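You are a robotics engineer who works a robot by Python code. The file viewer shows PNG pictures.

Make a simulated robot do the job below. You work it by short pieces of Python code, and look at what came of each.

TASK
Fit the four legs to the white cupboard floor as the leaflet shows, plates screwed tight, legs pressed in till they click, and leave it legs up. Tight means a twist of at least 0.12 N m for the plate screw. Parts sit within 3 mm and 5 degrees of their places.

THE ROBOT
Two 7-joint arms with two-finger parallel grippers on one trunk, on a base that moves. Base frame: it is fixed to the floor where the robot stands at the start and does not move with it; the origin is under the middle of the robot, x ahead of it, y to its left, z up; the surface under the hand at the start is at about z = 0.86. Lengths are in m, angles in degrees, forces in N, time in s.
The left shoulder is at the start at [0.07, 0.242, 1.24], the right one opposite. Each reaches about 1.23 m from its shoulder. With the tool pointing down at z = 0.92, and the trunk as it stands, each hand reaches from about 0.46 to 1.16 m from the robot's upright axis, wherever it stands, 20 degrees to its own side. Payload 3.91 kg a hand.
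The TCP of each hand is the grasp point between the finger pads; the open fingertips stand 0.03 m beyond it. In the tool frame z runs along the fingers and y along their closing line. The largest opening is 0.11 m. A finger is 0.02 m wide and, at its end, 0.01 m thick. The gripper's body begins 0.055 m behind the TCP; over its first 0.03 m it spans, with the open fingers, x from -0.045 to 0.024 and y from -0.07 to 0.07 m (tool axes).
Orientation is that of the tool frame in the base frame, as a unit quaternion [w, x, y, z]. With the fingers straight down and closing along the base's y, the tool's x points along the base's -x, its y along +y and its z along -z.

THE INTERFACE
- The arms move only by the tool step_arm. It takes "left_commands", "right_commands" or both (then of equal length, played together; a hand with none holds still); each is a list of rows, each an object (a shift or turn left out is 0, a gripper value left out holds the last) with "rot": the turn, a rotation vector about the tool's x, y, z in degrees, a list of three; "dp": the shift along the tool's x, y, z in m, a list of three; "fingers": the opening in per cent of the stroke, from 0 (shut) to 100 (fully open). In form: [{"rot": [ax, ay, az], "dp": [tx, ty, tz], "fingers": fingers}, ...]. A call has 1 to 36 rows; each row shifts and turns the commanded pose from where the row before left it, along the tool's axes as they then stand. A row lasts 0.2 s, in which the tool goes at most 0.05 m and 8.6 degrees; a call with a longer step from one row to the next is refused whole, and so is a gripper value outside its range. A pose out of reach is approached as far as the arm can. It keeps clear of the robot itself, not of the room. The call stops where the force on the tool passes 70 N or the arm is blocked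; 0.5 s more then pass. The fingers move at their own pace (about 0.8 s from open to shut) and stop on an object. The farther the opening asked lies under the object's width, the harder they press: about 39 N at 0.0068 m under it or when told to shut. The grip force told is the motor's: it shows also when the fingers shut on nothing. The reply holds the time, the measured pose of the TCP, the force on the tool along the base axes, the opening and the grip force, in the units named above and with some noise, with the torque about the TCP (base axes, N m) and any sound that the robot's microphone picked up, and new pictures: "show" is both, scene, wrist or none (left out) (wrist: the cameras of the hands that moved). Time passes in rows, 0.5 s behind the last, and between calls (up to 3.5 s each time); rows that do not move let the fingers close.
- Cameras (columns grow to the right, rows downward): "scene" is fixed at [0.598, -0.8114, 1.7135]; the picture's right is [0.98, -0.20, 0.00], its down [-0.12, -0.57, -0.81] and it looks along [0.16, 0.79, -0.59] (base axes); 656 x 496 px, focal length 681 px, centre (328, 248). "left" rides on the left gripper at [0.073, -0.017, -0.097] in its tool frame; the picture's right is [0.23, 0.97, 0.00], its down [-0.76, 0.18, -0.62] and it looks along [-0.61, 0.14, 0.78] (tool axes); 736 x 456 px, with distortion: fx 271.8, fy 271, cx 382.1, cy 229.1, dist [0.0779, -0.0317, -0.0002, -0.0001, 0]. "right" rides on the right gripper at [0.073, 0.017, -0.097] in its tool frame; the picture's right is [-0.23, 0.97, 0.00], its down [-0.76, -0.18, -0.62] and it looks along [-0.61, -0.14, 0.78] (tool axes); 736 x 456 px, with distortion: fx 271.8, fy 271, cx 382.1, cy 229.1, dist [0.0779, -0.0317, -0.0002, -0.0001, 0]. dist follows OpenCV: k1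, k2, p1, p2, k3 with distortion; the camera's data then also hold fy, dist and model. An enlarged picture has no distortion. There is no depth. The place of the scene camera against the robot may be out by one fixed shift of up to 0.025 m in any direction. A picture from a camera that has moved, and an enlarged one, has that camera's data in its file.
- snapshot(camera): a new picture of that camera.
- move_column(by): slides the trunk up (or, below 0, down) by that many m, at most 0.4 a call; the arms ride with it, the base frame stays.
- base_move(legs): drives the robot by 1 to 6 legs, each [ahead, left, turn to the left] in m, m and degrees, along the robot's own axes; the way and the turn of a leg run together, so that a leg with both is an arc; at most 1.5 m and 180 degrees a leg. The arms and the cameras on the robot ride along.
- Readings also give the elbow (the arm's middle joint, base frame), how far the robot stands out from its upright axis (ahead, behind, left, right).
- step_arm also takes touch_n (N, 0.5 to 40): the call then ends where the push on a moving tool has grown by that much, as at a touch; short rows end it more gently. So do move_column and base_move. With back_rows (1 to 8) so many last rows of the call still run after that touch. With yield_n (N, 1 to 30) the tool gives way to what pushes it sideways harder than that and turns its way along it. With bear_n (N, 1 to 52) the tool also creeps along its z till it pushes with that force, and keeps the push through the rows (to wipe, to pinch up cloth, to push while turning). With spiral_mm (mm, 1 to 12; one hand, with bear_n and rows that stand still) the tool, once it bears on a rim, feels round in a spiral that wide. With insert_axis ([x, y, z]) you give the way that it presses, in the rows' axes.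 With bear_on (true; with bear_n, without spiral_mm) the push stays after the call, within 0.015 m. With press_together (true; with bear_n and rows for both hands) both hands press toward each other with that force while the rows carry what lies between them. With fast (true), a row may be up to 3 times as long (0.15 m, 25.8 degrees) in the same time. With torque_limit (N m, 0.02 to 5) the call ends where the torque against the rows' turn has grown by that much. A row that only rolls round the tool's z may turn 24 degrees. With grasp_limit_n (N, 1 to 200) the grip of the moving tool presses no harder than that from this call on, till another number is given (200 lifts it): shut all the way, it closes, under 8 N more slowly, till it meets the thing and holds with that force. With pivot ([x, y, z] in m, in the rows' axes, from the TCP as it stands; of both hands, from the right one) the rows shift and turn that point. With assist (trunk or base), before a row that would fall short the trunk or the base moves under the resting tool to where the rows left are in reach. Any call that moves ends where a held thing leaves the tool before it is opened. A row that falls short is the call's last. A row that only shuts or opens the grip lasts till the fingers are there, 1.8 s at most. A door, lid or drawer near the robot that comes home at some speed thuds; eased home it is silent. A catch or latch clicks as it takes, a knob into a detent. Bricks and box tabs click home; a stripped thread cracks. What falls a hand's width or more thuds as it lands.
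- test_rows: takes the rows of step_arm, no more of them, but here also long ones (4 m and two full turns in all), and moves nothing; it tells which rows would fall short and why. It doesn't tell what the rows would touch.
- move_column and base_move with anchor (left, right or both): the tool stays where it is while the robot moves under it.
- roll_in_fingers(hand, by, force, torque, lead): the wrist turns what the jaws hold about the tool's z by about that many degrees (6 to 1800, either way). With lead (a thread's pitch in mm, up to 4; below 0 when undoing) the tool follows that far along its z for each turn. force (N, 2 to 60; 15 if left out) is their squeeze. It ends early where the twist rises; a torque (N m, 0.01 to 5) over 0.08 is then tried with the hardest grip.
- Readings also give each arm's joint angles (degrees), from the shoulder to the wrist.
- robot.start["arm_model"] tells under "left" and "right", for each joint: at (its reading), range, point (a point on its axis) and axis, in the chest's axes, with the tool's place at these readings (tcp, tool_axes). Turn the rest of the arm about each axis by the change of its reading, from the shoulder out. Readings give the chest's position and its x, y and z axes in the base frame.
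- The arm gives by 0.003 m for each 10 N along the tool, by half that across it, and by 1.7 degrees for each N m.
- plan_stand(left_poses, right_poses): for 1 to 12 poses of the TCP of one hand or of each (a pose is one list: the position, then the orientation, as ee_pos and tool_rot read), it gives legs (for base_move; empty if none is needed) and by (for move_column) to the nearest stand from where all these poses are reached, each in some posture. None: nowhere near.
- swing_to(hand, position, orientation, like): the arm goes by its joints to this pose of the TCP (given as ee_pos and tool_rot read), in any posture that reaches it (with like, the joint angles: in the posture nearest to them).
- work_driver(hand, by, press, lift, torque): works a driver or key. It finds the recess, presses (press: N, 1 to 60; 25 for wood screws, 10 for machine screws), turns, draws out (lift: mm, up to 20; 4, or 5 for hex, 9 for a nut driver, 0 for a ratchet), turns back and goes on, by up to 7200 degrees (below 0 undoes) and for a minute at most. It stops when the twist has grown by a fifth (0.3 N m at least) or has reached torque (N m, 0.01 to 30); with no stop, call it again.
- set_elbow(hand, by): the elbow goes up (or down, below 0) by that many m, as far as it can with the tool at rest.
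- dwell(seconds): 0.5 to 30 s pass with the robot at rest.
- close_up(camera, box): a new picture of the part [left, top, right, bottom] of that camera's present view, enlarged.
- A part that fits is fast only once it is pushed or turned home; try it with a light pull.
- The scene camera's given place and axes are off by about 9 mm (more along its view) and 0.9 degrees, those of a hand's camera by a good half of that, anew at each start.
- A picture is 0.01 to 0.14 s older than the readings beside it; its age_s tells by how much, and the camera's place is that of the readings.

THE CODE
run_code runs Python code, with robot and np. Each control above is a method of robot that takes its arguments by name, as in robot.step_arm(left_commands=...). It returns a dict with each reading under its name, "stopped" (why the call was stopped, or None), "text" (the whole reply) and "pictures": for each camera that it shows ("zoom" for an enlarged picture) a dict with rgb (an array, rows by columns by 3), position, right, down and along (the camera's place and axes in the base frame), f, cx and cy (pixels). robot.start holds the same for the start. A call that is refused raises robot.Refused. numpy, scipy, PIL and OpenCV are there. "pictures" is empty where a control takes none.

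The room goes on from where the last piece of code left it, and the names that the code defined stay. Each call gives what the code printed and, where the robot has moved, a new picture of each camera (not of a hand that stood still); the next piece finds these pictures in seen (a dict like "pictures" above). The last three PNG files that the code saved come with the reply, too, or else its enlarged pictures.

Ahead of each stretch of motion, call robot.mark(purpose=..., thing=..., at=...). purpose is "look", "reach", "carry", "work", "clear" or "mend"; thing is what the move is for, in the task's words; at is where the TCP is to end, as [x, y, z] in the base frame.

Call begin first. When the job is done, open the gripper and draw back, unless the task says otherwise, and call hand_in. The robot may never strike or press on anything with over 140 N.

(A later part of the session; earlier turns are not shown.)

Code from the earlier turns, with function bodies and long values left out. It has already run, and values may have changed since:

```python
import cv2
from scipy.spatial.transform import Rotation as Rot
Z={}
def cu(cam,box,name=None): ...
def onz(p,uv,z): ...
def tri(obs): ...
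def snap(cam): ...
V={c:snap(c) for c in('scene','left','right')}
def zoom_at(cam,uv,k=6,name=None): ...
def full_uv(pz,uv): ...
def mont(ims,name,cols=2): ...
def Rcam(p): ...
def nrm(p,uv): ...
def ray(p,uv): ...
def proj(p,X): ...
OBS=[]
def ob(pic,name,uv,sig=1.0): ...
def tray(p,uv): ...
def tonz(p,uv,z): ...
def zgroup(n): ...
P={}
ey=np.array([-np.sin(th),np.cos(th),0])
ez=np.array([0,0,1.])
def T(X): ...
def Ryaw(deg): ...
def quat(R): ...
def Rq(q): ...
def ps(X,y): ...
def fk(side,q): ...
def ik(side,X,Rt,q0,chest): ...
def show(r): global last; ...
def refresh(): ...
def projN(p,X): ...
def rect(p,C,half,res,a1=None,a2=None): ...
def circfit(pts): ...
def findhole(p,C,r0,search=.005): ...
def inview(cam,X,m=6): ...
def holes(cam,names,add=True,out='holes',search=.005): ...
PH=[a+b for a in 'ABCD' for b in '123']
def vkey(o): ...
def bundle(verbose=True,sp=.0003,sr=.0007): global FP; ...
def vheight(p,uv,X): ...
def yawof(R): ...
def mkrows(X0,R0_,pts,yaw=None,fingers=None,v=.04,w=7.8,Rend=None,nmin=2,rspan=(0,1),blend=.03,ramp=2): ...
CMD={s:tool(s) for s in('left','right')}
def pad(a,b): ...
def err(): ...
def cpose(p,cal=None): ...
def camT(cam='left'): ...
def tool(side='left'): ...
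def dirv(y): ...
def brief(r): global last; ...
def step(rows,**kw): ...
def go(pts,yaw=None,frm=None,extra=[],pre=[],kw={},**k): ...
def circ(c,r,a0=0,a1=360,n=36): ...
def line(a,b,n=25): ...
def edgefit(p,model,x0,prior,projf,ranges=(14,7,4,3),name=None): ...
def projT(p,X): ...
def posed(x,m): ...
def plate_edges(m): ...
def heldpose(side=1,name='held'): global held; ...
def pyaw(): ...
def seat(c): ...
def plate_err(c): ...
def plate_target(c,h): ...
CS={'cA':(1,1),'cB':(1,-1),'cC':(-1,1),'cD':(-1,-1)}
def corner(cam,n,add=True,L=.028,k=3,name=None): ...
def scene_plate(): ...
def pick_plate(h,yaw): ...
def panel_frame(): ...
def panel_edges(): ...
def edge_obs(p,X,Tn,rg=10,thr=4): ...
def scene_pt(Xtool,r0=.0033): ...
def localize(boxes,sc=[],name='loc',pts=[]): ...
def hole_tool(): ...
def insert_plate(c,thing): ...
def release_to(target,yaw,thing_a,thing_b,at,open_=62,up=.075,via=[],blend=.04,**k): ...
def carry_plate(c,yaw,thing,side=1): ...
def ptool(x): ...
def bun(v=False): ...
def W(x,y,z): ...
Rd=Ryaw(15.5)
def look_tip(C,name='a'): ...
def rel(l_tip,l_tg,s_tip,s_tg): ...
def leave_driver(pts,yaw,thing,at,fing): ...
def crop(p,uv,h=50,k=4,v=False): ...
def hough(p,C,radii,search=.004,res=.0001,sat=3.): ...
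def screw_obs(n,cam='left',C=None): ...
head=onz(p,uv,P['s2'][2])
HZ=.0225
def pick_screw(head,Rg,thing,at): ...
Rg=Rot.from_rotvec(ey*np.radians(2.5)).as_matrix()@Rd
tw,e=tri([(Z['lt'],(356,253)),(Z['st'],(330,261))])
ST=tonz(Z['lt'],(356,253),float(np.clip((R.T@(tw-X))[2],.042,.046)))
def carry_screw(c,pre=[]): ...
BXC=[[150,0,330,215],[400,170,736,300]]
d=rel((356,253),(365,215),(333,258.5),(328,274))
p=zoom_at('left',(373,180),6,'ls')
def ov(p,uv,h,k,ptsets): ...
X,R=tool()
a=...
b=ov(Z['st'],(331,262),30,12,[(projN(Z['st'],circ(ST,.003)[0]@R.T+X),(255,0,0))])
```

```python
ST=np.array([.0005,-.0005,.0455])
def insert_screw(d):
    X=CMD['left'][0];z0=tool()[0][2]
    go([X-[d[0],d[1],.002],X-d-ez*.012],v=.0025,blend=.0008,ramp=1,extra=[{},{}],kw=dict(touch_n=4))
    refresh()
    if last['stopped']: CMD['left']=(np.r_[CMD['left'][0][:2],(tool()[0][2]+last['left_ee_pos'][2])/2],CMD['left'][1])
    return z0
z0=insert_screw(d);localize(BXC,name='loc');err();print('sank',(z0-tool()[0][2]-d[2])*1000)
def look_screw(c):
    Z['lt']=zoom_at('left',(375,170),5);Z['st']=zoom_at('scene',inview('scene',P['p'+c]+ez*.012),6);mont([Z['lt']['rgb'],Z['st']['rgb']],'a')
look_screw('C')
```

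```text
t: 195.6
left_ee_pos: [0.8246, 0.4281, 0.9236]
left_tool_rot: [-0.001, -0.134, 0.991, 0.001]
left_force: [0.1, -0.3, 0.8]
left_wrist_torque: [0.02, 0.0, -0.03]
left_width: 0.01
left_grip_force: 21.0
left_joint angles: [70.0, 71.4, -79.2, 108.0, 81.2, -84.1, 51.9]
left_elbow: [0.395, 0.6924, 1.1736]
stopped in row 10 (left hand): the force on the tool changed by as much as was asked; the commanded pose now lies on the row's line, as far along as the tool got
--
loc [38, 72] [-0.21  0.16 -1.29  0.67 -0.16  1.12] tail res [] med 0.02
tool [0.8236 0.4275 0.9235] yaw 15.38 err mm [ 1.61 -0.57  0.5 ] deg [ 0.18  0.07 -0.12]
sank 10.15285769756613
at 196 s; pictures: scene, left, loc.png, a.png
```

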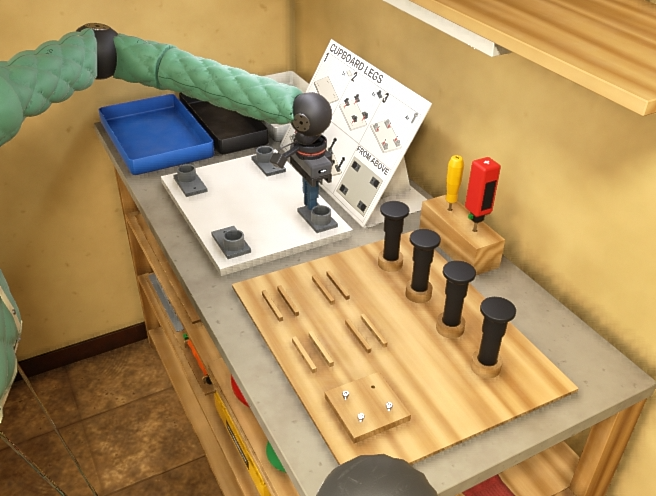

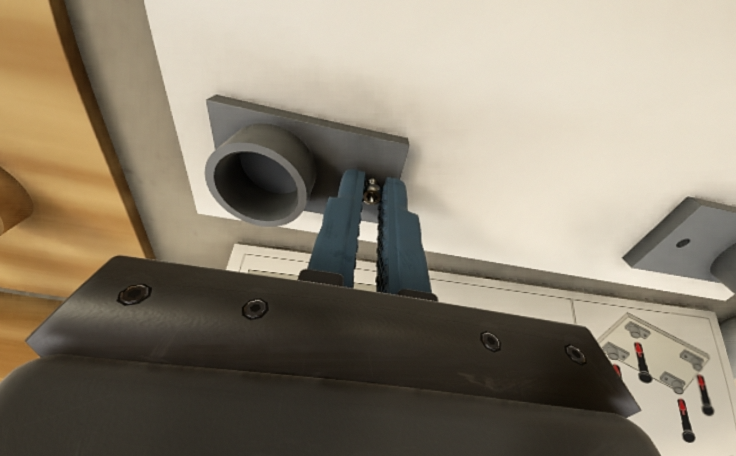

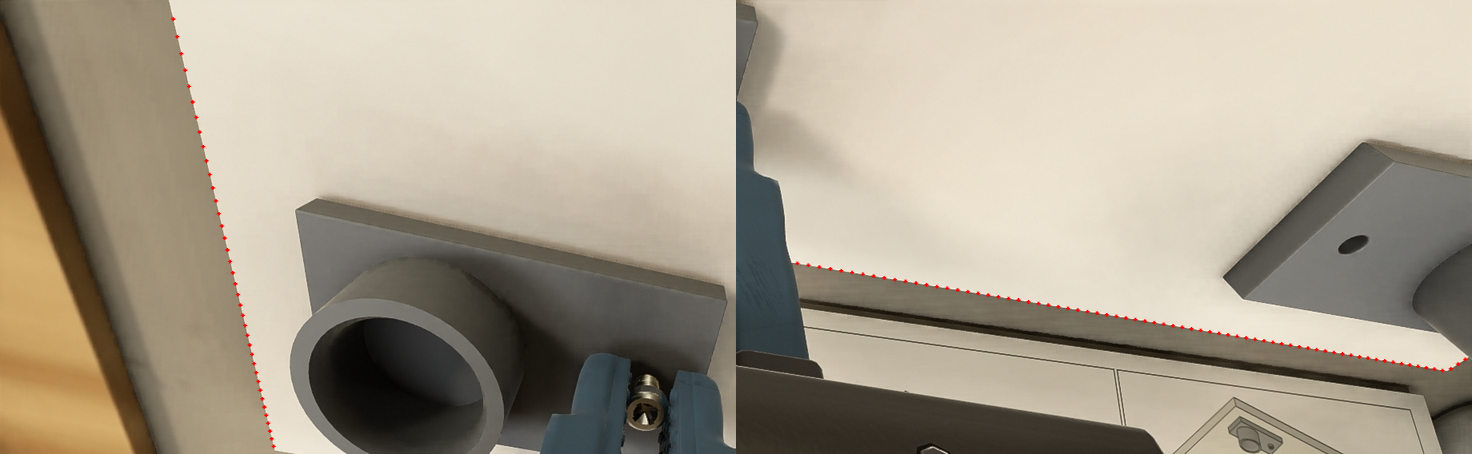

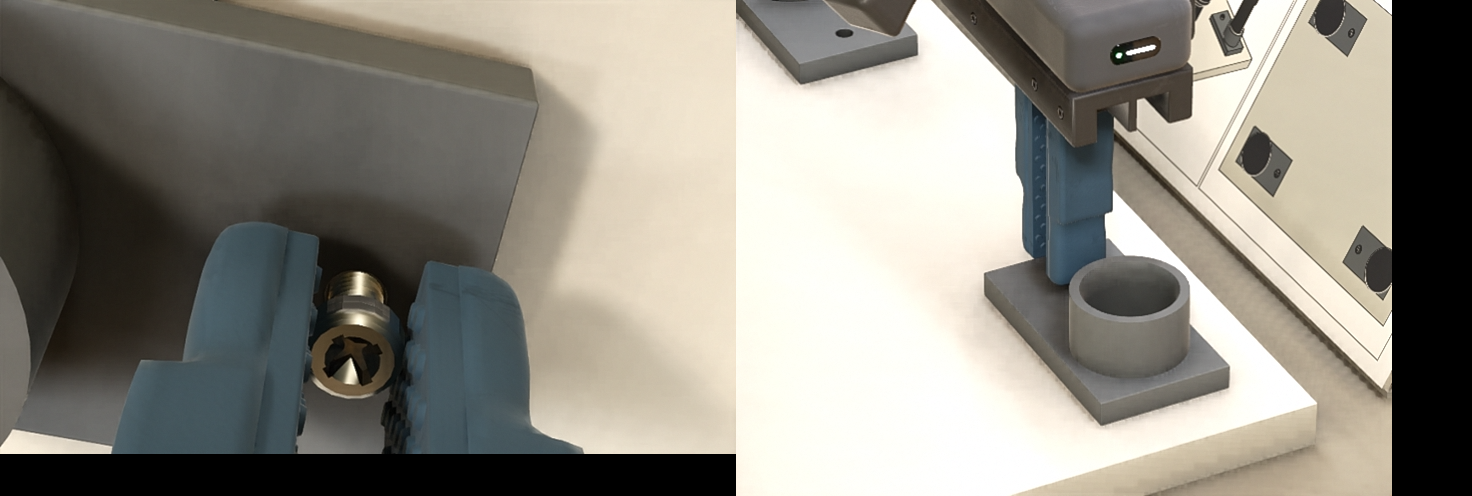

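```python
def head_z(c,cam_s=True):
    # head centre from the hand camera, on the axis of the plate's hole
    H=P['p'+c];best=None;p=zoom_at('left',inview('left',H+ez*.01),6)
    C,s=hough(p,H+ez*.011,[.0043,.003],.005);uv=projN(p,C);z=vheight(p,uv,H);off=(onz(p,uv,z)-H)
    print(c,'head above plate mm',round((z-H[2])*1000,2),'side off',(off[:2]*1000).round(2),round(s,2));return p,uv
P['pC']=np.array([.8233,.4273,.8881]);head_z('C')
robot.mark(purpose='work',thing='first plate screw',at=(CMD['left'][0]-ez*.001).tolist())
brief(robot.roll_in_fingers(hand='left',by=400,force=15,torque=0.08,lead=1.0))
refresh();err();look_screw('C')
```

```text
C head above plate mm 13.22 side off [-0.06  0.13] 0.6
t: 213.0
left_ee_pos: [0.8239, 0.4264, 0.9213]
left_tool_rot: [-0.003, 0.216, 0.976, -0.002]
left_force: [0.2, -0.9, -0.5]
left_mean force: [-0.53, 0.02, 0.96]
left_wrist_torque: [-0.02, 0.0, 0.0]
left_width: 0.018
left_grip_force: 0.1
left_joint angles: [51.6, 68.7, -56.6, 107.9, 76.7, -91.0, 10.2]
left_elbow: [0.3908, 0.6843, 1.1137]
fingers rolled: 400.0
strokes: 4
--
tool [0.8234 0.4263 0.9203] yaw -24.87 err mm [ 1.48 -1.79 -2.73] deg [ -0.25   0.2  -40.37]
at 213 s; pictures: scene, left, a.png
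```

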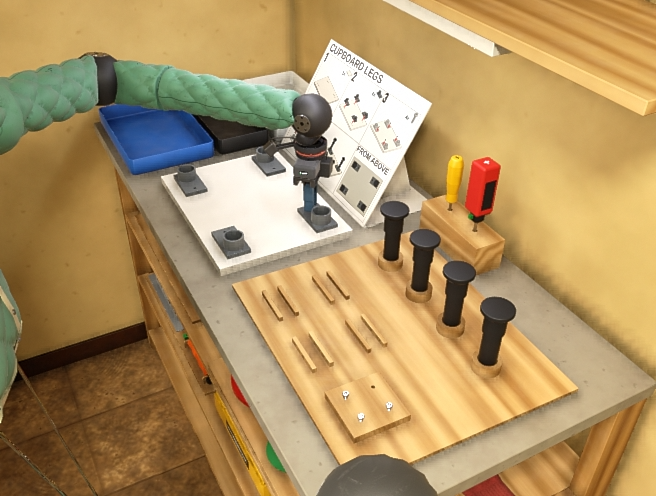

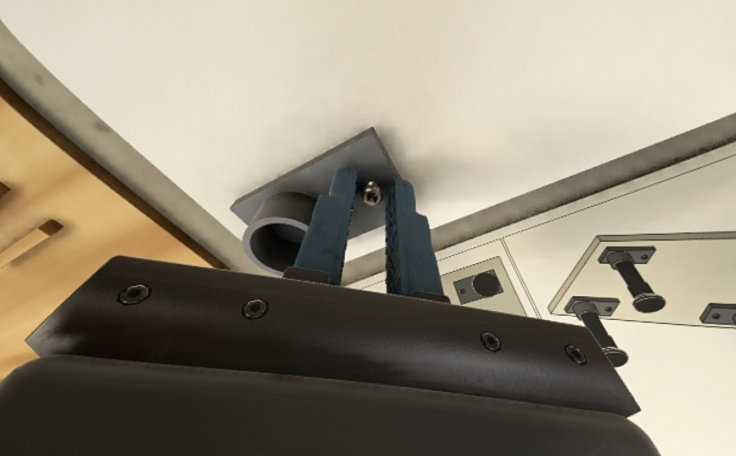

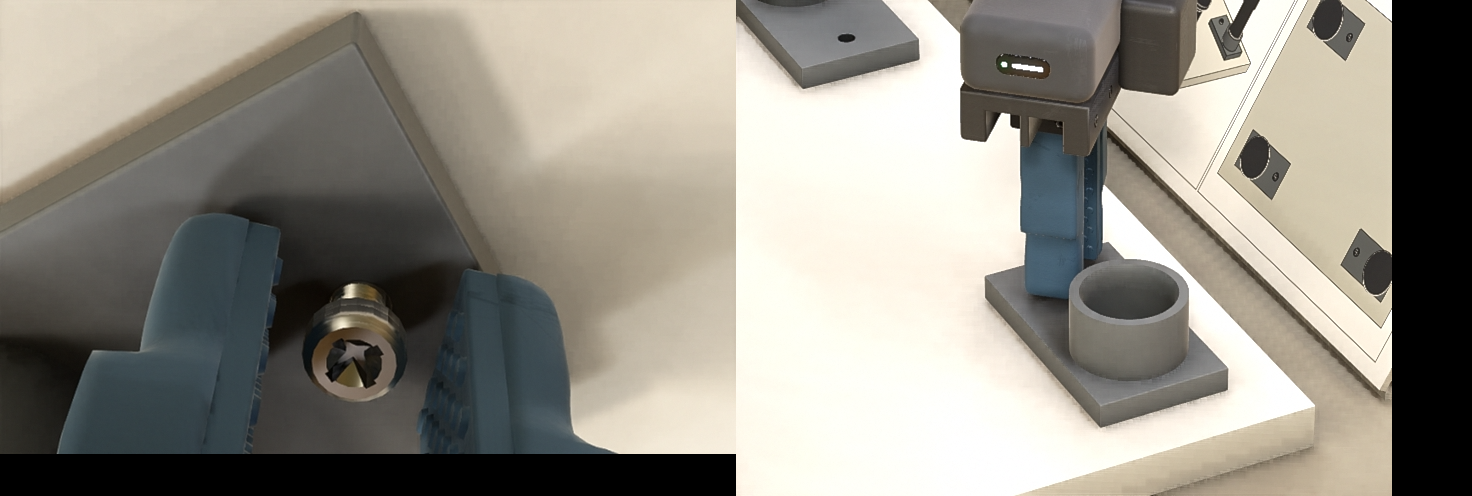

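```python
for c in 'ABCD': P['p'+c]=P[c+'3']+ez*.0096
PN=PH+list(CS)+['p'+c for c in 'ABCD'];P0={n:P[n].copy() for n in PN}
REF={}
for o in OBS:
    if o['cam']=='scene' and o['name'] in CS and 'auto' in o:
        oc,Rc=cpose(V['scene']);dd=Rc@np.r_[o['xy'],1];REF[o['name']]=oc+dd*(P0[o['name']][2]-oc[2])/dd[2]
def corner_meas(n):
    p=zoom_at('scene',inview('scene',P[n]),6);sx,sy=CS[n];uy=dirv(pyaw());ux=np.cross(uy,ez);L=.028
    def model(x):
        c=np.r_[x[:2],P[n][2]];Rz=Rot.from_euler('z',x[2]).as_matrix();E=[line(c,c+Rz@ux*sx*L),line(c,c+Rz@uy*sy*L)]
        return np.vstack([e[0] for e in E]),np.vstack([e[1] for e in E])
    x=edgefit(p,model,[*P[n][:2],0],np.array([.005,.005,.01]),projN,ranges=(14,7,4,3));return np.r_[x[:2],P[n][2]]
def panel_update(names=('cA','cB','cC')):
    A=np.array([REF[n][:2] for n in names]);B=np.array([corner_meas(n)[:2] for n in names]);a,b=A-A.mean(0),B-B.mean(0)
    t=np.arctan2((a[:,0]*b[:,1]-a[:,1]*b[:,0]).sum(),(a*b).sum());R2=np.array([[np.cos(t),-np.sin(t)],[np.sin(t),np.cos(t)]]);res=np.linalg.norm(a@R2.T-b,axis=1)
    print('panel shift mm',((B.mean(0)-A.mean(0))*1000).round(2),'deg',np.degrees(t).round(2),'res',(res*1000).round(2))
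    if res.max()<.0007:
        for n in PN: P[n]=np.r_[R2@(P0[n][:2]-A.mean(0))+B.mean(0),P0[n][2]]
    else: print('NOT UPDATED')
panel_update(list(CS));localize([[0,60,280,280],[400,90,736,260]]);err();head_z('C');
```

```text
edges 50 of 50 median px 0.0 inl 1.0
edges 50 of 50 median px 0.0 inl 1.0
edges 50 of 50 median px 0.0 inl 1.0
edges 40 of 50 median px 0.2 inl 0.88
panel shift mm [-0.18  4.08] deg 0.29 res [ 3.89  3.09  5.51 12.12]
NOT UPDATED
loc [43, 42] [ 0.61  0.46 -0.06 -0.6  -0.06  0.37] tail res [] med 0.06
tool [0.8239 0.4269 0.9207] yaw -24.89 err mm [ 1.98 -1.27 -2.36] deg [ -0.24   0.16 -40.39]
C head above plate mm 12.02 side off [-0.01 -0.02] 0.64
at 213 s; pictures: loc.png
```

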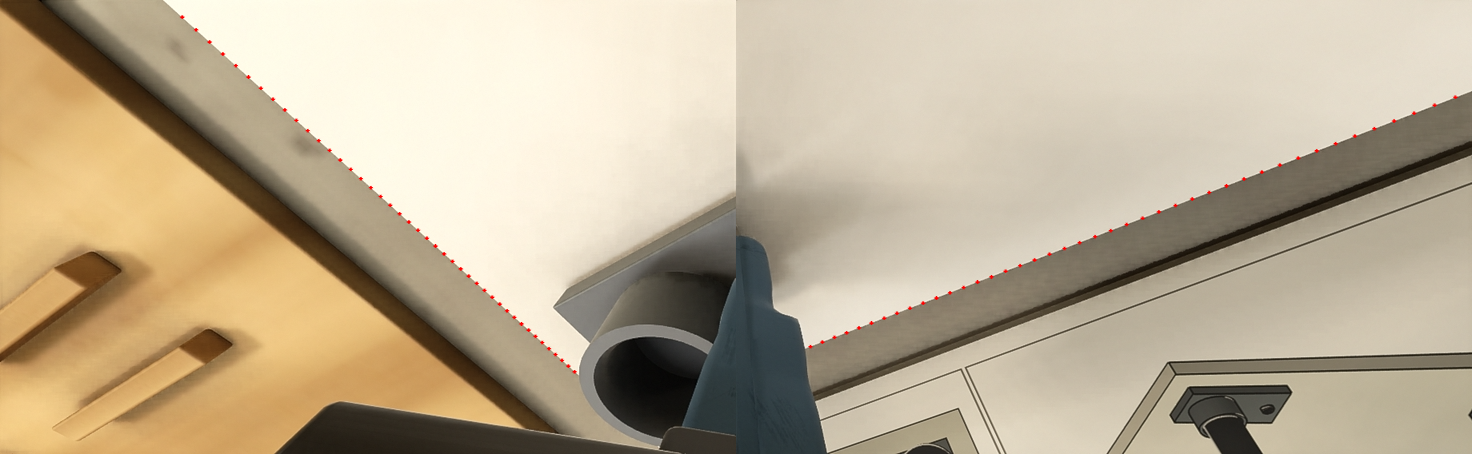

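```python
panel_update();localize([[0,60,280,280],[400,90,736,260]]);err()
X,R=tool();CMD['left']=(X,Ryaw(yawof(R)))
def to_screw(n,thing,yaw=-40):
    X=CMD['left'][0]
    robot.mark(purpose='reach',thing=thing,at=(P[n]+ez*HZ).tolist())
    rows,_,_=mkrows(*CMD['left'],[np.r_[X[:2],.975],np.r_[P[n][:2],.975],P[n]+ez*.047],yaw,blend=.022,rspan=(.04,.96),w=8.4);rows[1]['fingers']=24
    step(rows);refresh();err()
to_screw('s1','second plate screw',-30)
screw_obs.ims=[];pts=[screw_obs(n) for n in('s1','s4','s3')];mont(screw_obs.ims,'a',4)
```

```text
edges 50 of 50 median px 0.0 inl 1.0
edges 50 of 50 median px 0.0 inl 1.0
edges 50 of 50 median px 0.0 inl 1.0
panel shift mm [-0.2  -0.09] deg -0.06 res [0.02 0.08 0.09]
loc [43, 42] [ 0.37  0.38 -0.09 -0.61 -0.27  0.89] tail res [] med 0.03
tool [0.8238 0.4266 0.9207] yaw -24.92 err mm [ 1.84 -1.52 -2.39] deg [ -0.23   0.16 -40.42]
t: 217.4
left_ee_pos: [0.782, -0.1099, 0.9443]
left_tool_rot: [-0.001, 0.257, 0.966, -0.002]
left_force: [0.9, -0.6, 0.0]
left_wrist_torque: [-0.02, 0.01, 0.0]
left_width: 0.0267
left_grip_force: 0.0
left_joint angles: [71.5, 24.5, -80.2, 110.6, 74.6, -97.2, 53.8]
left_elbow: [0.6828, 0.3834, 1.0832]
--
tool [ 0.7806 -0.1113  0.9431] yaw -29.79 err mm [-1.68 -0.27  2.7 ] deg [-0.12 -0.04  0.21]
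s1 [-0.4 -0.9  0. ] 0.62
s4 [-2.  -1.1  0. ] 0.11
s3 [-0.2 -1.   0. ] 0.6
at 217 s; pictures: scene, left, loc.png, a.png
```

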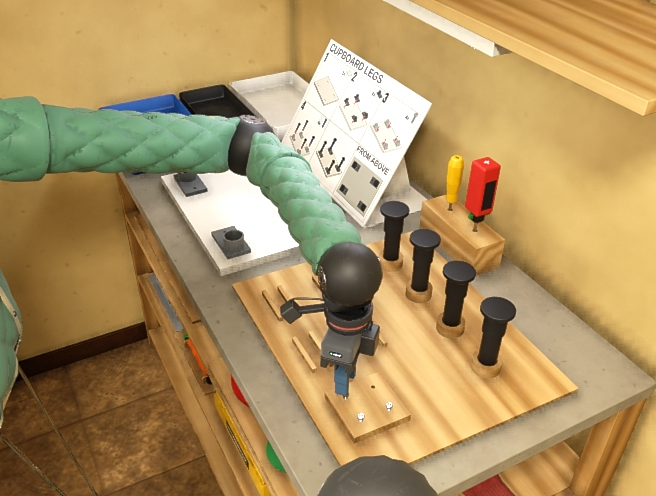

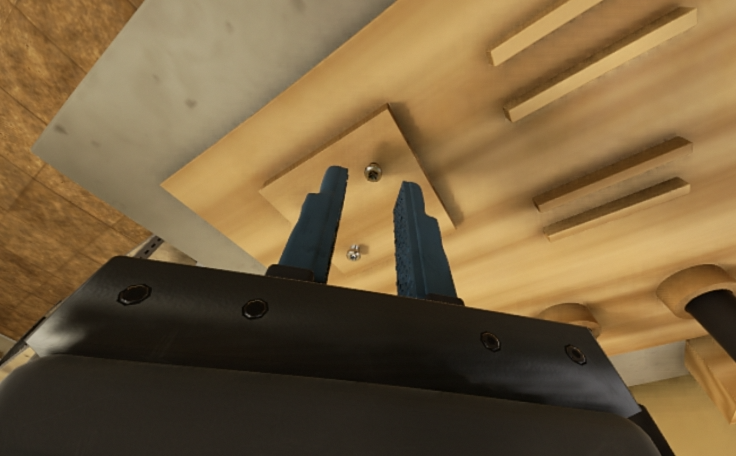

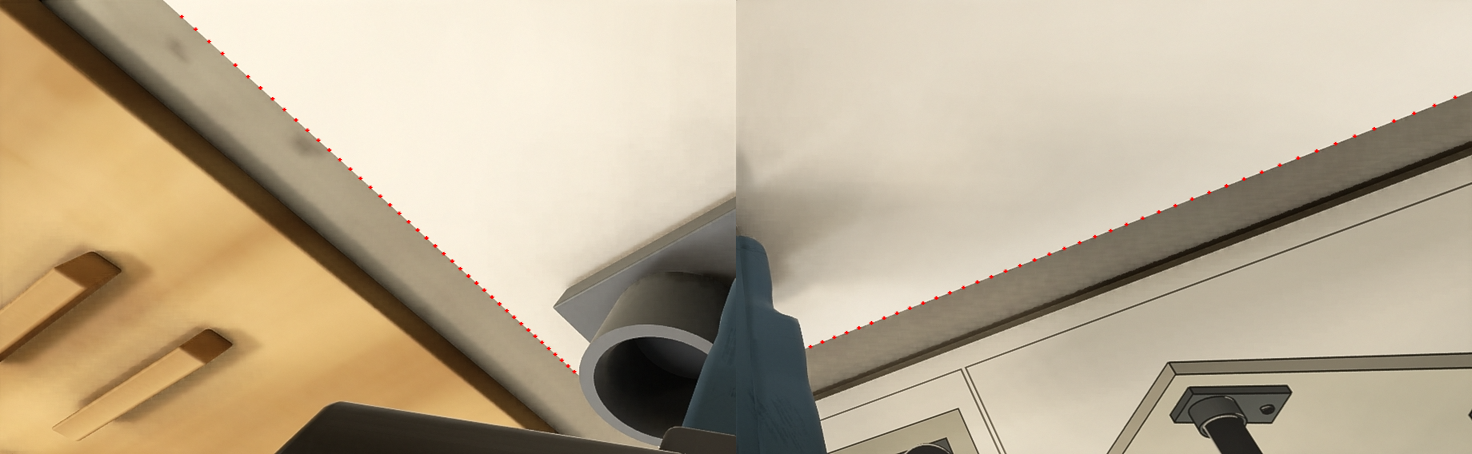

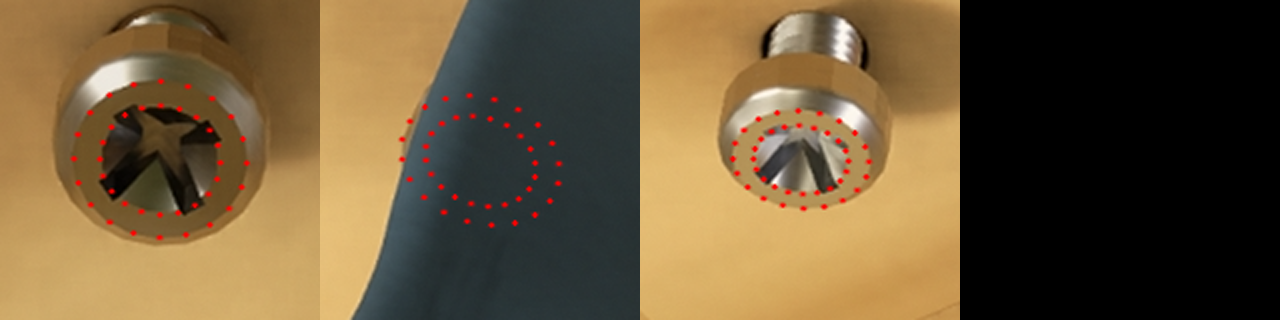

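```python
localize([],pts=[pts[0],pts[2]]);err()
def pick_screw(head,yaw,thing,at):
    X,R=tool()
    go([head+ez*HZ],yaw,frm=(X,CMD['left'][1]),v=.012,extra=[{},{'fingers':0}],kw=dict(grasp_limit_n=20))
    assert .007<last['left_width']<.013
    robot.mark(purpose='carry',thing=thing,at=list(map(float,at)))
def carry_screw(c,yaw):
    Xt=P['p'+c]+ez*(.008+.0455);X=CMD['left'][0]
    go([np.r_[X[:2],.985],np.r_[Xt[:2],.985],Xt],yaw,blend=.022,rspan=(.05,.97),w=8.4)
    refresh();err();look_screw(c)
pick_screw(P['s1'],-30,'second plate screw',P['pD']+ez*.0355);carry_screw('D',100)
```

```text
loc [] [ 1.07  0.25  0.22  1.23 -0.5  -0.46] tail res [-0.   0.2  0.  -0.3] med 0.3
tool [ 0.7811 -0.1104  0.943 ] yaw -29.79 err mm [-1.18  0.63  2.6 ] deg [-0.14  0.04  0.21]
t: 219.8
left_ee_pos: [0.7844, -0.1105, 0.917]
left_tool_rot: [-0.001, 0.257, 0.966, 0.0]
left_force: [0.2, 0.6, -0.3]
left_mean force: [-0.13, -0.12, -0.09]
left_wrist_torque: [-0.01, 0.01, -0.01]
left_width: 0.0099
left_grip_force: 20.4
left_joint angles: [70.1, 24.4, -81.3, 109.6, 72.7, -96.0, 53.1]
left_elbow: [0.6803, 0.3848, 1.0719]
--
t: 225.5
left_ee_pos: [0.7673, 0.615, 0.9394]
left_tool_rot: [0.001, 0.765, -0.644, -0.001]
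left_force: [-0.6, 0.4, -0.3]
left_wrist_torque: [0.02, 0.02, 0.0]
left_width: 0.0099
left_grip_force: 20.9
left_joint angles: [57.3, 84.5, -66.0, 102.3, 85.1, -82.1, 117.3]
left_elbow: [0.2843, 0.7294, 1.2082]
--
tool [0.7687 0.6129 0.9391] yaw 99.72 err mm [ 0.99 -2.16 -2.53] deg [ 0.05  0.2  -0.28]
at 226 s; pictures: scene, left, a.png
```

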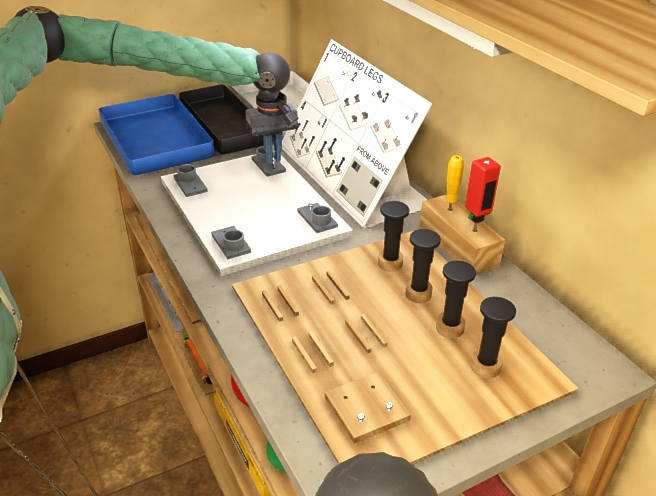

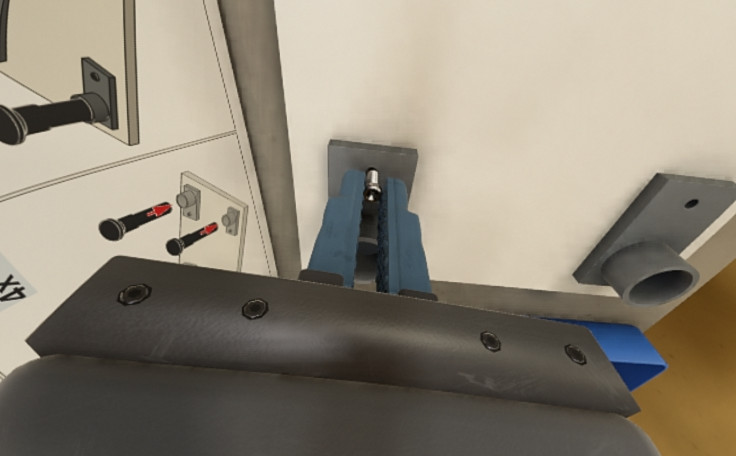

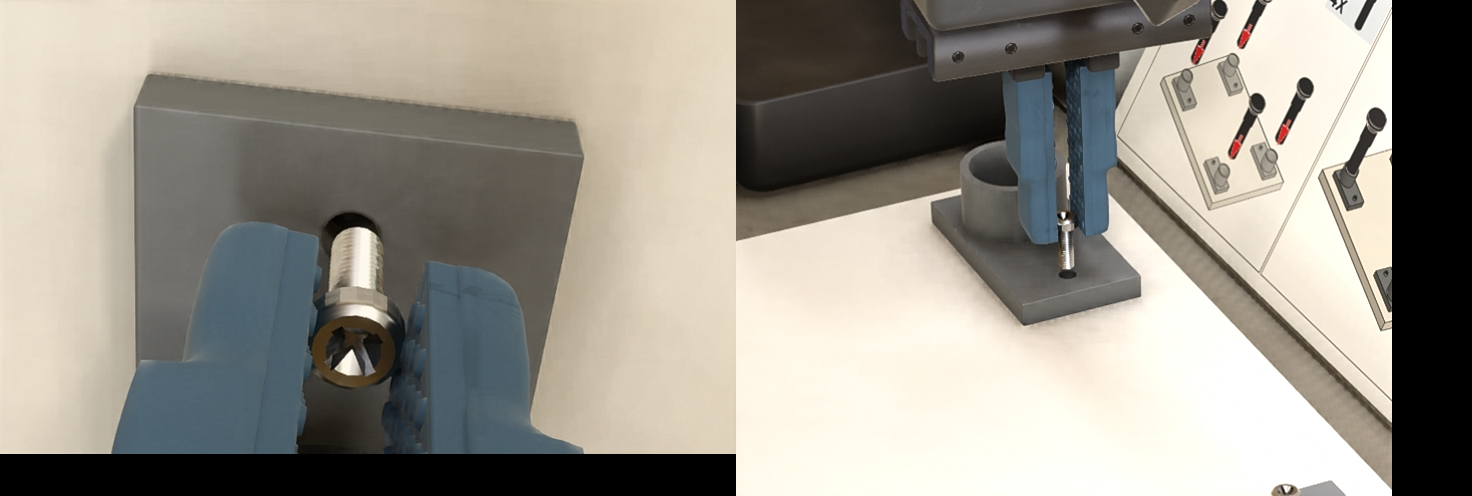

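```python
def screw_state(c,l_tip,s_tip,l_head):
    H=P['p'+c];hl,s1=hough(Z['lt'],H,[.00357],.003);hs,s2=hough(Z['st'],H,[.00357],.002);print('hole vs model',((hl-H)*1000).round(2),round(s1,2),((hs-H)*1000).round(2),round(s2,2))
    X,R=tool();tw,e=tri([(Z['lt'],l_tip),(Z['st'],s_tip)]);tt=R.T@(tw-X);hd=tonz(Z['lt'],l_head,tt[2]-.023)
    d=tw-hl;print('tip in tool',(tt*1000).round(2),e,'head',(hd*1000).round(2),'tip-hole',(d*1000).round(2))
    ims=[]
    for p,h,k in((Z['lt'],110,3),(Z['st'],55,6)):
        ims.append(ov(p,projN(p,tw+ez*.008),h,k,[(projN(p,circ(hl,.00357)[0]),(0,255,0)),(projN(p,circ(tw,.0024)[0]),(255,0,0)),(projN(p,circ(X+R@hd,.0043)[0]),(0,255,255))]))
    mont(ims,'b');return d,tt,hd
BXD=[[200,0,400,270],[420,190,736,330]]
localize(BXD);err()
d,tt,hd=screw_state('D',(357.5,245.5),(331.5,267),(353.5,352))
```

```text
loc [46, 75] [ 0.64  2.24  1.37  0.07  0.32 -0.44] tail res [] med 0.01
tool [0.7671 0.615  0.9394] yaw 99.75 err mm [-0.65 -0.03 -2.21] deg [ 0.05  0.19 -0.25]
hole vs model [0.1 1.  0. ] 0.52 [0.2 0.8 0. ] 0.69
tip in tool [ 0.87 -0.68 47.02] [0.0003 0.0003] head [ 0.23  0.01 24.02] tip-hole [-0.09 -1.73  4.27]
crop origin 243 167 scale 3
crop origin 275 194 scale 6
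at 226 s; pictures: loc.png, b.png
```

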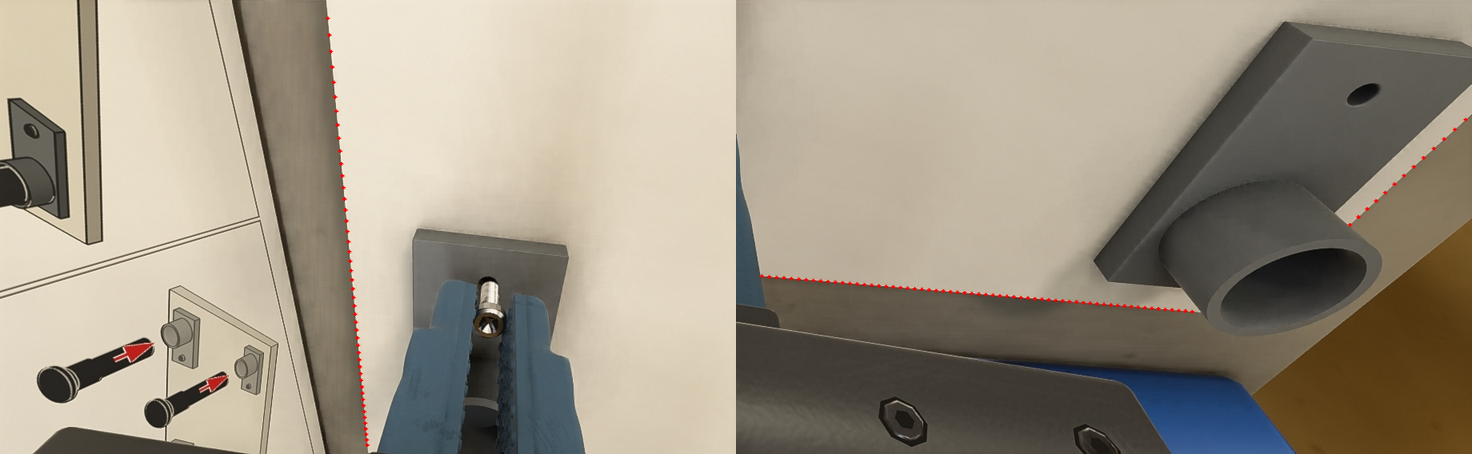

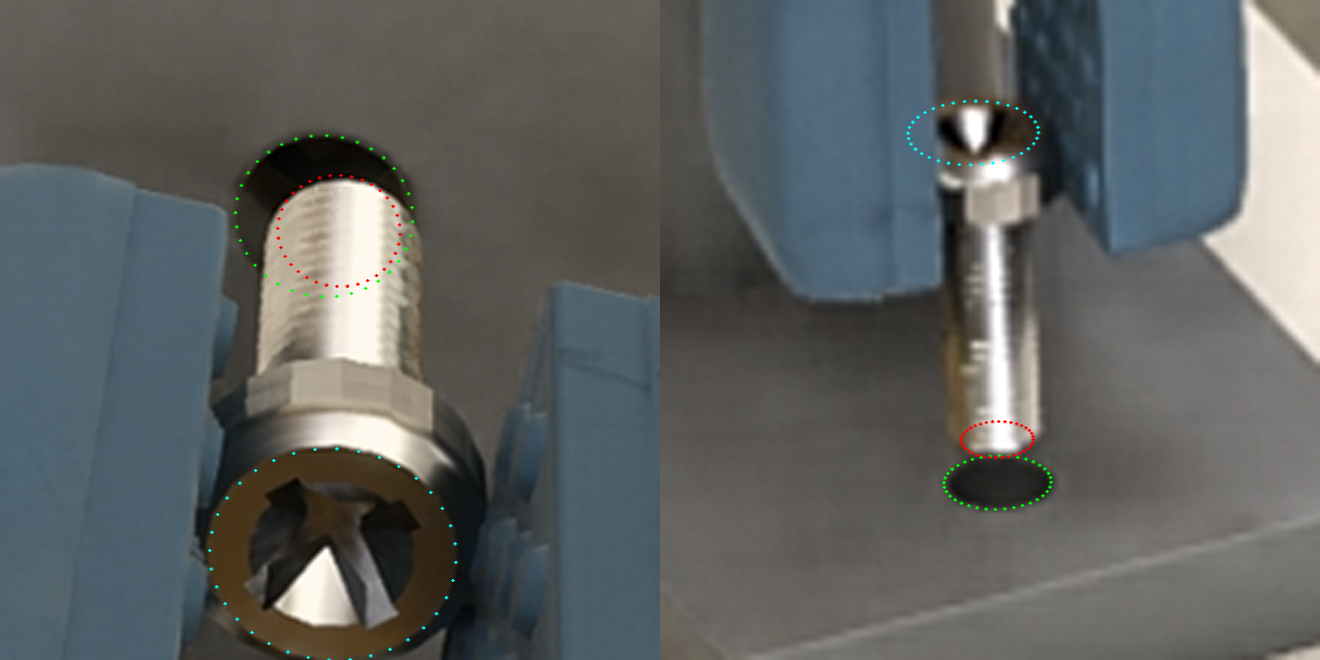

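```python
d2=d+[0,.0003,0]
z0=insert_screw(d2);localize(BXD);err();sank=z0-tool()[0][2]-d[2];print('sank',sank*1000);head_z('D');zA=tool()[0][2]
def start_screw(thing,tot=270):
    robot.mark(purpose='work',thing=thing,at=(CMD['left'][0]-ez*.001).tolist())
    a=np.array([8,16]+[22]*10+[16,8],float);a*=tot/a.sum()
    step([{'rot':[0,0,float(x)]} for x in a],bear_n=3,torque_limit=0.15)
    refresh()
if sank>.008:
    start_screw('second plate screw');err();look_screw('D')
```

```text
t: 227.8
left_ee_pos: [0.7685, 0.6158, 0.9241]
left_tool_rot: [0.001, 0.765, -0.644, -0.001]
left_force: [0.9, -0.4, -1.3]
left_wrist_torque: [0.02, -0.02, 0.01]
left_width: 0.0099
left_grip_force: 20.6
left_joint angles: [56.3, 84.1, -66.4, 101.8, 84.6, -80.8, 117.1]
left_elbow: [0.284, 0.7248, 1.2009]
stopped in row 9 (left hand): the force on the tool changed by as much as was asked; the commanded pose now lies on the row's line, as far along as the tool got
--
loc [42, 70] [ 0.22 -0.44  0.37  1.79 -0.22 -1.82] tail res [] med 0.01
tool [0.7675 0.6161 0.9247] yaw 99.82 err mm [-0.32 -0.33 -0.04] deg [ 0.05  0.22 -0.18]
sank 10.392121179372715
D head above plate mm 14.03 side off [0.11 0.04] 0.58
t: 231.7
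left_ee_pos: [0.7698, 0.616, 0.9235]
left_tool_rot: [0.001, 0.996, 0.084, -0.002]
left_force: [0.1, -2.3, 1.1]
left_wrist_torque: [-0.05, -0.02, 0.02]
left_width: 0.0099
left_grip_force: 20.2
left_joint angles: [50.4, 83.7, -60.1, 101.6, 84.3, -81.5, -153.3]
left_elbow: [0.2828, 0.7267, 1.1969]
--
tool [0.7674 0.6149 0.9232] yaw -170.46 err mm [-0.34 -1.54 -1.57] deg [-0.19  0.4  -0.46]
at 232 s; pictures: scene, left, loc.png, a.png
```

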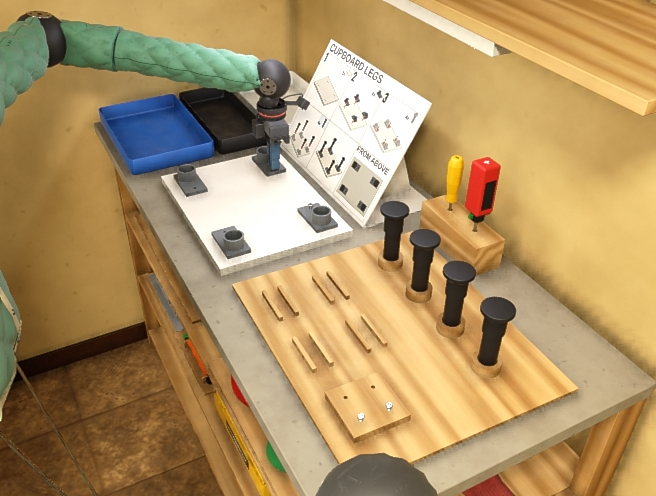

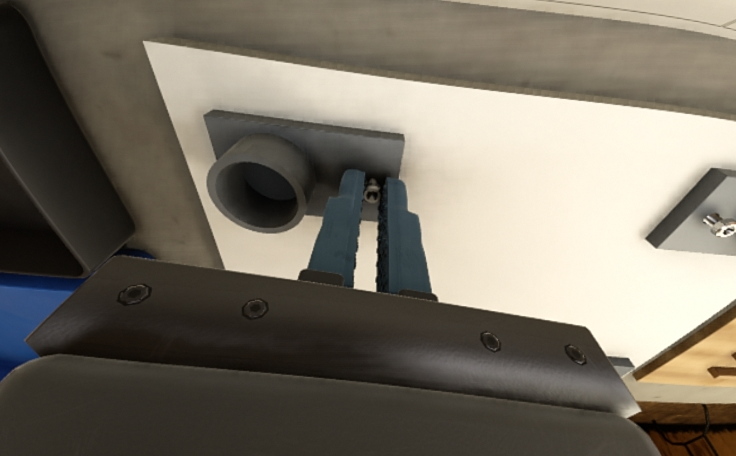

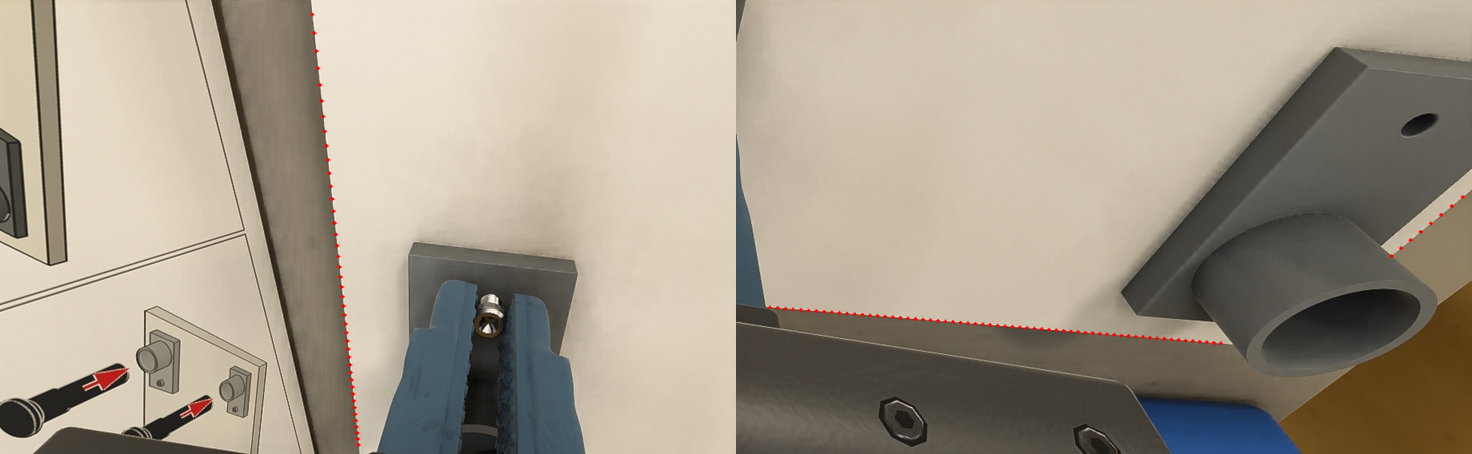

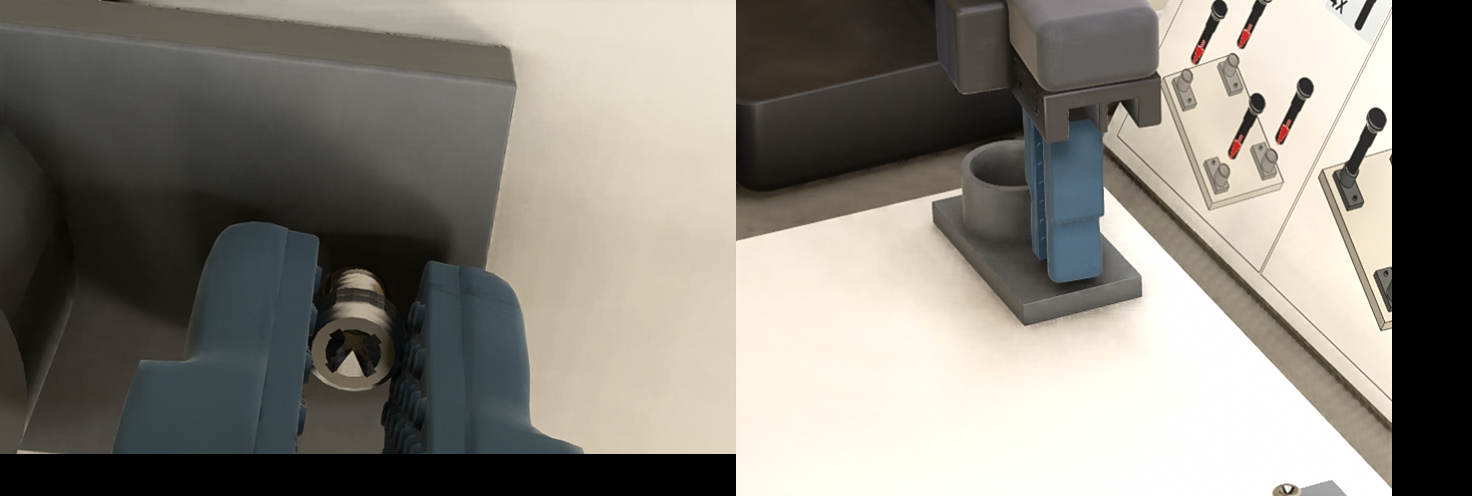

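```python
localize([[120,20,400,270],[400,50,736,200]]);err();print((zA-tool()[0][2])*1000);head_z('D')
def let_go_screw(thing):
    X,R=tool();CMD['left']=(np.r_[CMD['left'][0][:2],X[2]-.0005],CMD['left'][1])
    robot.mark(purpose='clear',thing=thing,at=X.tolist());step([{'fingers':18}])
    assert last['left_width']>.016
let_go_screw('second plate screw');to_screw('s3','third plate screw',-30)
screw_obs.ims=[];pts=[screw_obs(n) for n in('s3','s4')]
def scene_head(c):
    H=P['p'+c];p=zoom_at('scene',inview('scene',H+ez*.008),6);best=[]
    for h in(.004,.008,.012):
        C,s=hough(p,H+ez*h,[.0043,.003],.004);best.append((s,C))
    s,C=max(best,key=lambda t:t[0]);uv=projN(p,C);z=vheight(p,uv,H);print(c,'head above plate (scene)',round((z-H[2])*1000,2),'side',((onz(p,uv,z)-H)[:2]*1000).round(2),round(s,2))
    return ov(p,projN(p,H+ez*.006),40,4,[(projN(p,circ(C,.0043,n=12)[0]),(255,0,0))])
mont(screw_obs.ims,'a',4)
```

```text
loc [89, 46] [-0.13  0.29  0.04  0.79  1.34 -3.03] tail res [] med 0.01
tool [0.7673 0.6148 0.9233] yaw -170.28 err mm [-0.5  -1.64 -1.47] deg [-0.13  0.38 -0.28]
1.4391583520554363
D head above plate mm 12.01 side off [-0.  0.] 0.63
t: 232.2
left_ee_pos: [0.7696, 0.6169, 0.9226]
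left_tool_rot: [0.002, 0.996, 0.084, -0.003]
left_force: [0.2, -1.0, -0.4]
left_mean force: [0.18, -0.54, 0.79]
left_wrist_torque: [-0.02, 0.0, -0.02]
left_width: 0.0199
left_grip_force: 0.1
left_joint angles: [50.4, 83.7, -60.1, 101.5, 84.3, -81.5, -153.4]
left_elbow: [0.2825, 0.7254, 1.1949]
--
t: 238.0
left_ee_pos: [0.8429, -0.1473, 0.9401]
left_tool_rot: [-0.002, 0.262, 0.965, 0.0]
left_force: [0.4, 0.7, 0.1]
left_wrist_torque: [-0.03, 0.0, 0.0]
left_width: 0.0269
left_grip_force: 0.0
left_joint angles: [70.3, 19.0, -77.2, 100.3, 72.3, -98.8, 47.6]
left_elbow: [0.6957, 0.3356, 1.0688]
--
tool [ 0.8409 -0.1472  0.9398] yaw -30.21 err mm [-2.5  -1.03 -0.63] deg [ 0.05  0.01 -0.21]
s3 [-0.1 -0.9  0. ] 0.61
s4 [-0.4 -1.   0. ] 0.72
at 238 s; pictures: scene, left, loc.png, a.png
```

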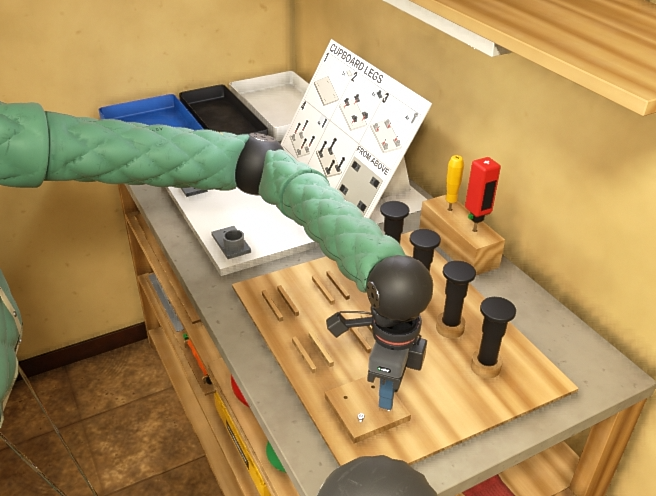

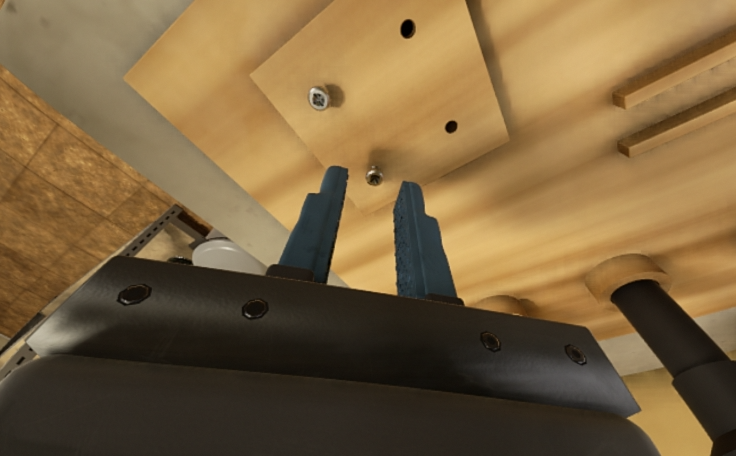

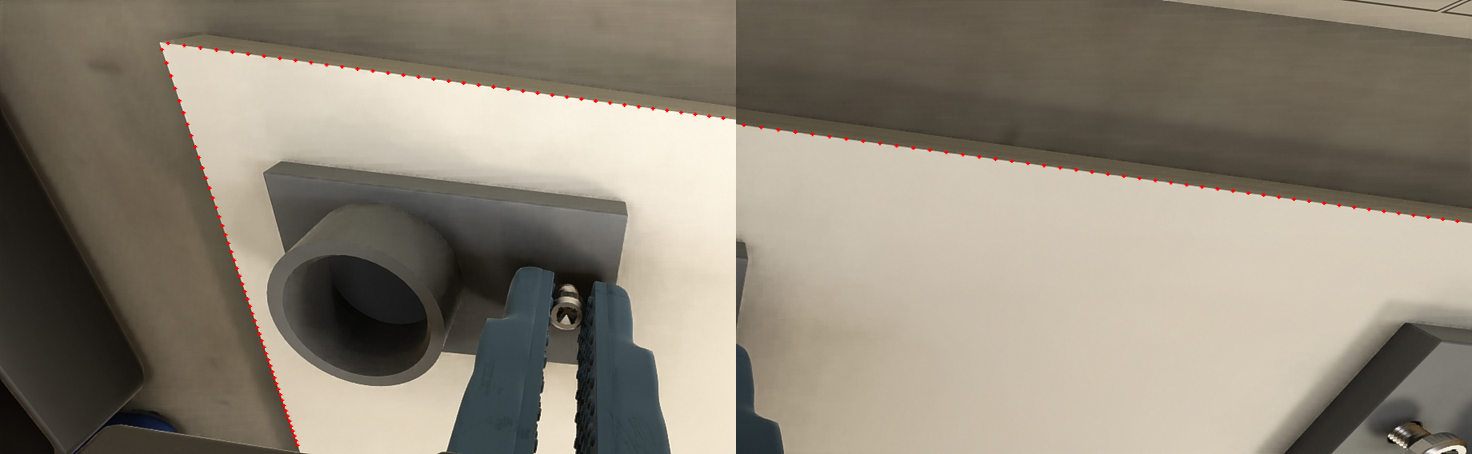

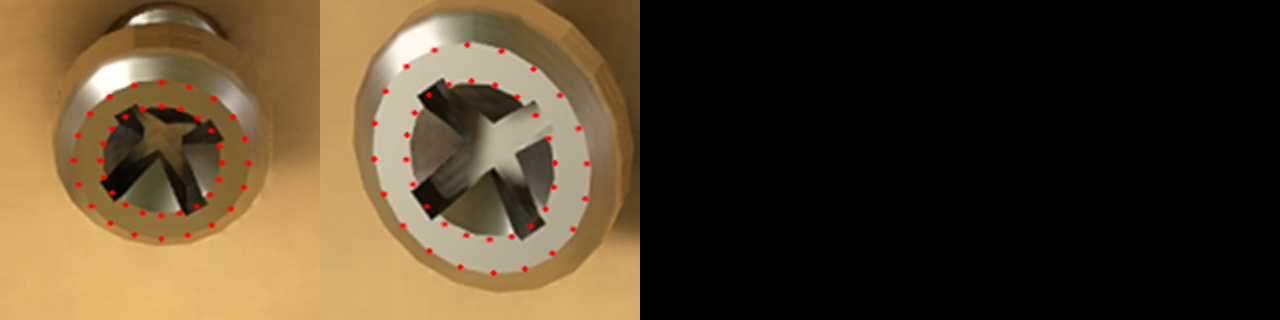

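```python
localize([],pts=pts);err()
pick_screw(P['s3']-ez*.0005,-30,'third plate screw',P['pB']+ez*.0355);carry_screw('B',100)
```

```text
loc [] [ 0.96 -0.01  0.73  1.33 -0.65  0.7 ] tail res [-0.1 -0.4  0.2  0.2] med 0.56
tool [ 0.8415 -0.1465  0.9391] yaw -30.26 err mm [-1.95 -0.27 -1.31] deg [ 0.07  0.09 -0.26]
t: 240.2
left_ee_pos: [0.843, -0.1463, 0.9158]
left_tool_rot: [-0.002, 0.262, 0.965, 0.0]
left_force: [0.1, -0.2, 0.3]
left_mean force: [-0.16, 0.06, 0.0]
left_wrist_torque: [-0.01, -0.02, -0.01]
left_width: 0.01
left_grip_force: 20.1
left_joint angles: [69.0, 19.0, -78.0, 99.5, 70.8, -97.5, 46.8]
left_elbow: [0.6916, 0.3336, 1.0584]
--
t: 245.9
left_ee_pos: [0.5794, 0.5595, 0.9433]
left_tool_rot: [0.001, 0.763, -0.646, -0.001]
left_force: [0.2, -0.4, -0.1]
left_wrist_torque: [0.0, 0.0, 0.04]
left_width: 0.01
left_grip_force: 20.5
left_joint angles: [54.0, 103.3, -72.7, 126.5, 85.5, -70.9, 124.9]
left_elbow: [0.1349, 0.7265, 1.3011]
--
tool [0.5779 0.5594 0.9419] yaw 99.62 err mm [1.94 0.41 0.35] deg [ 0.03  0.19 -0.38]
at 246 s; pictures: scene, left, a.png
```

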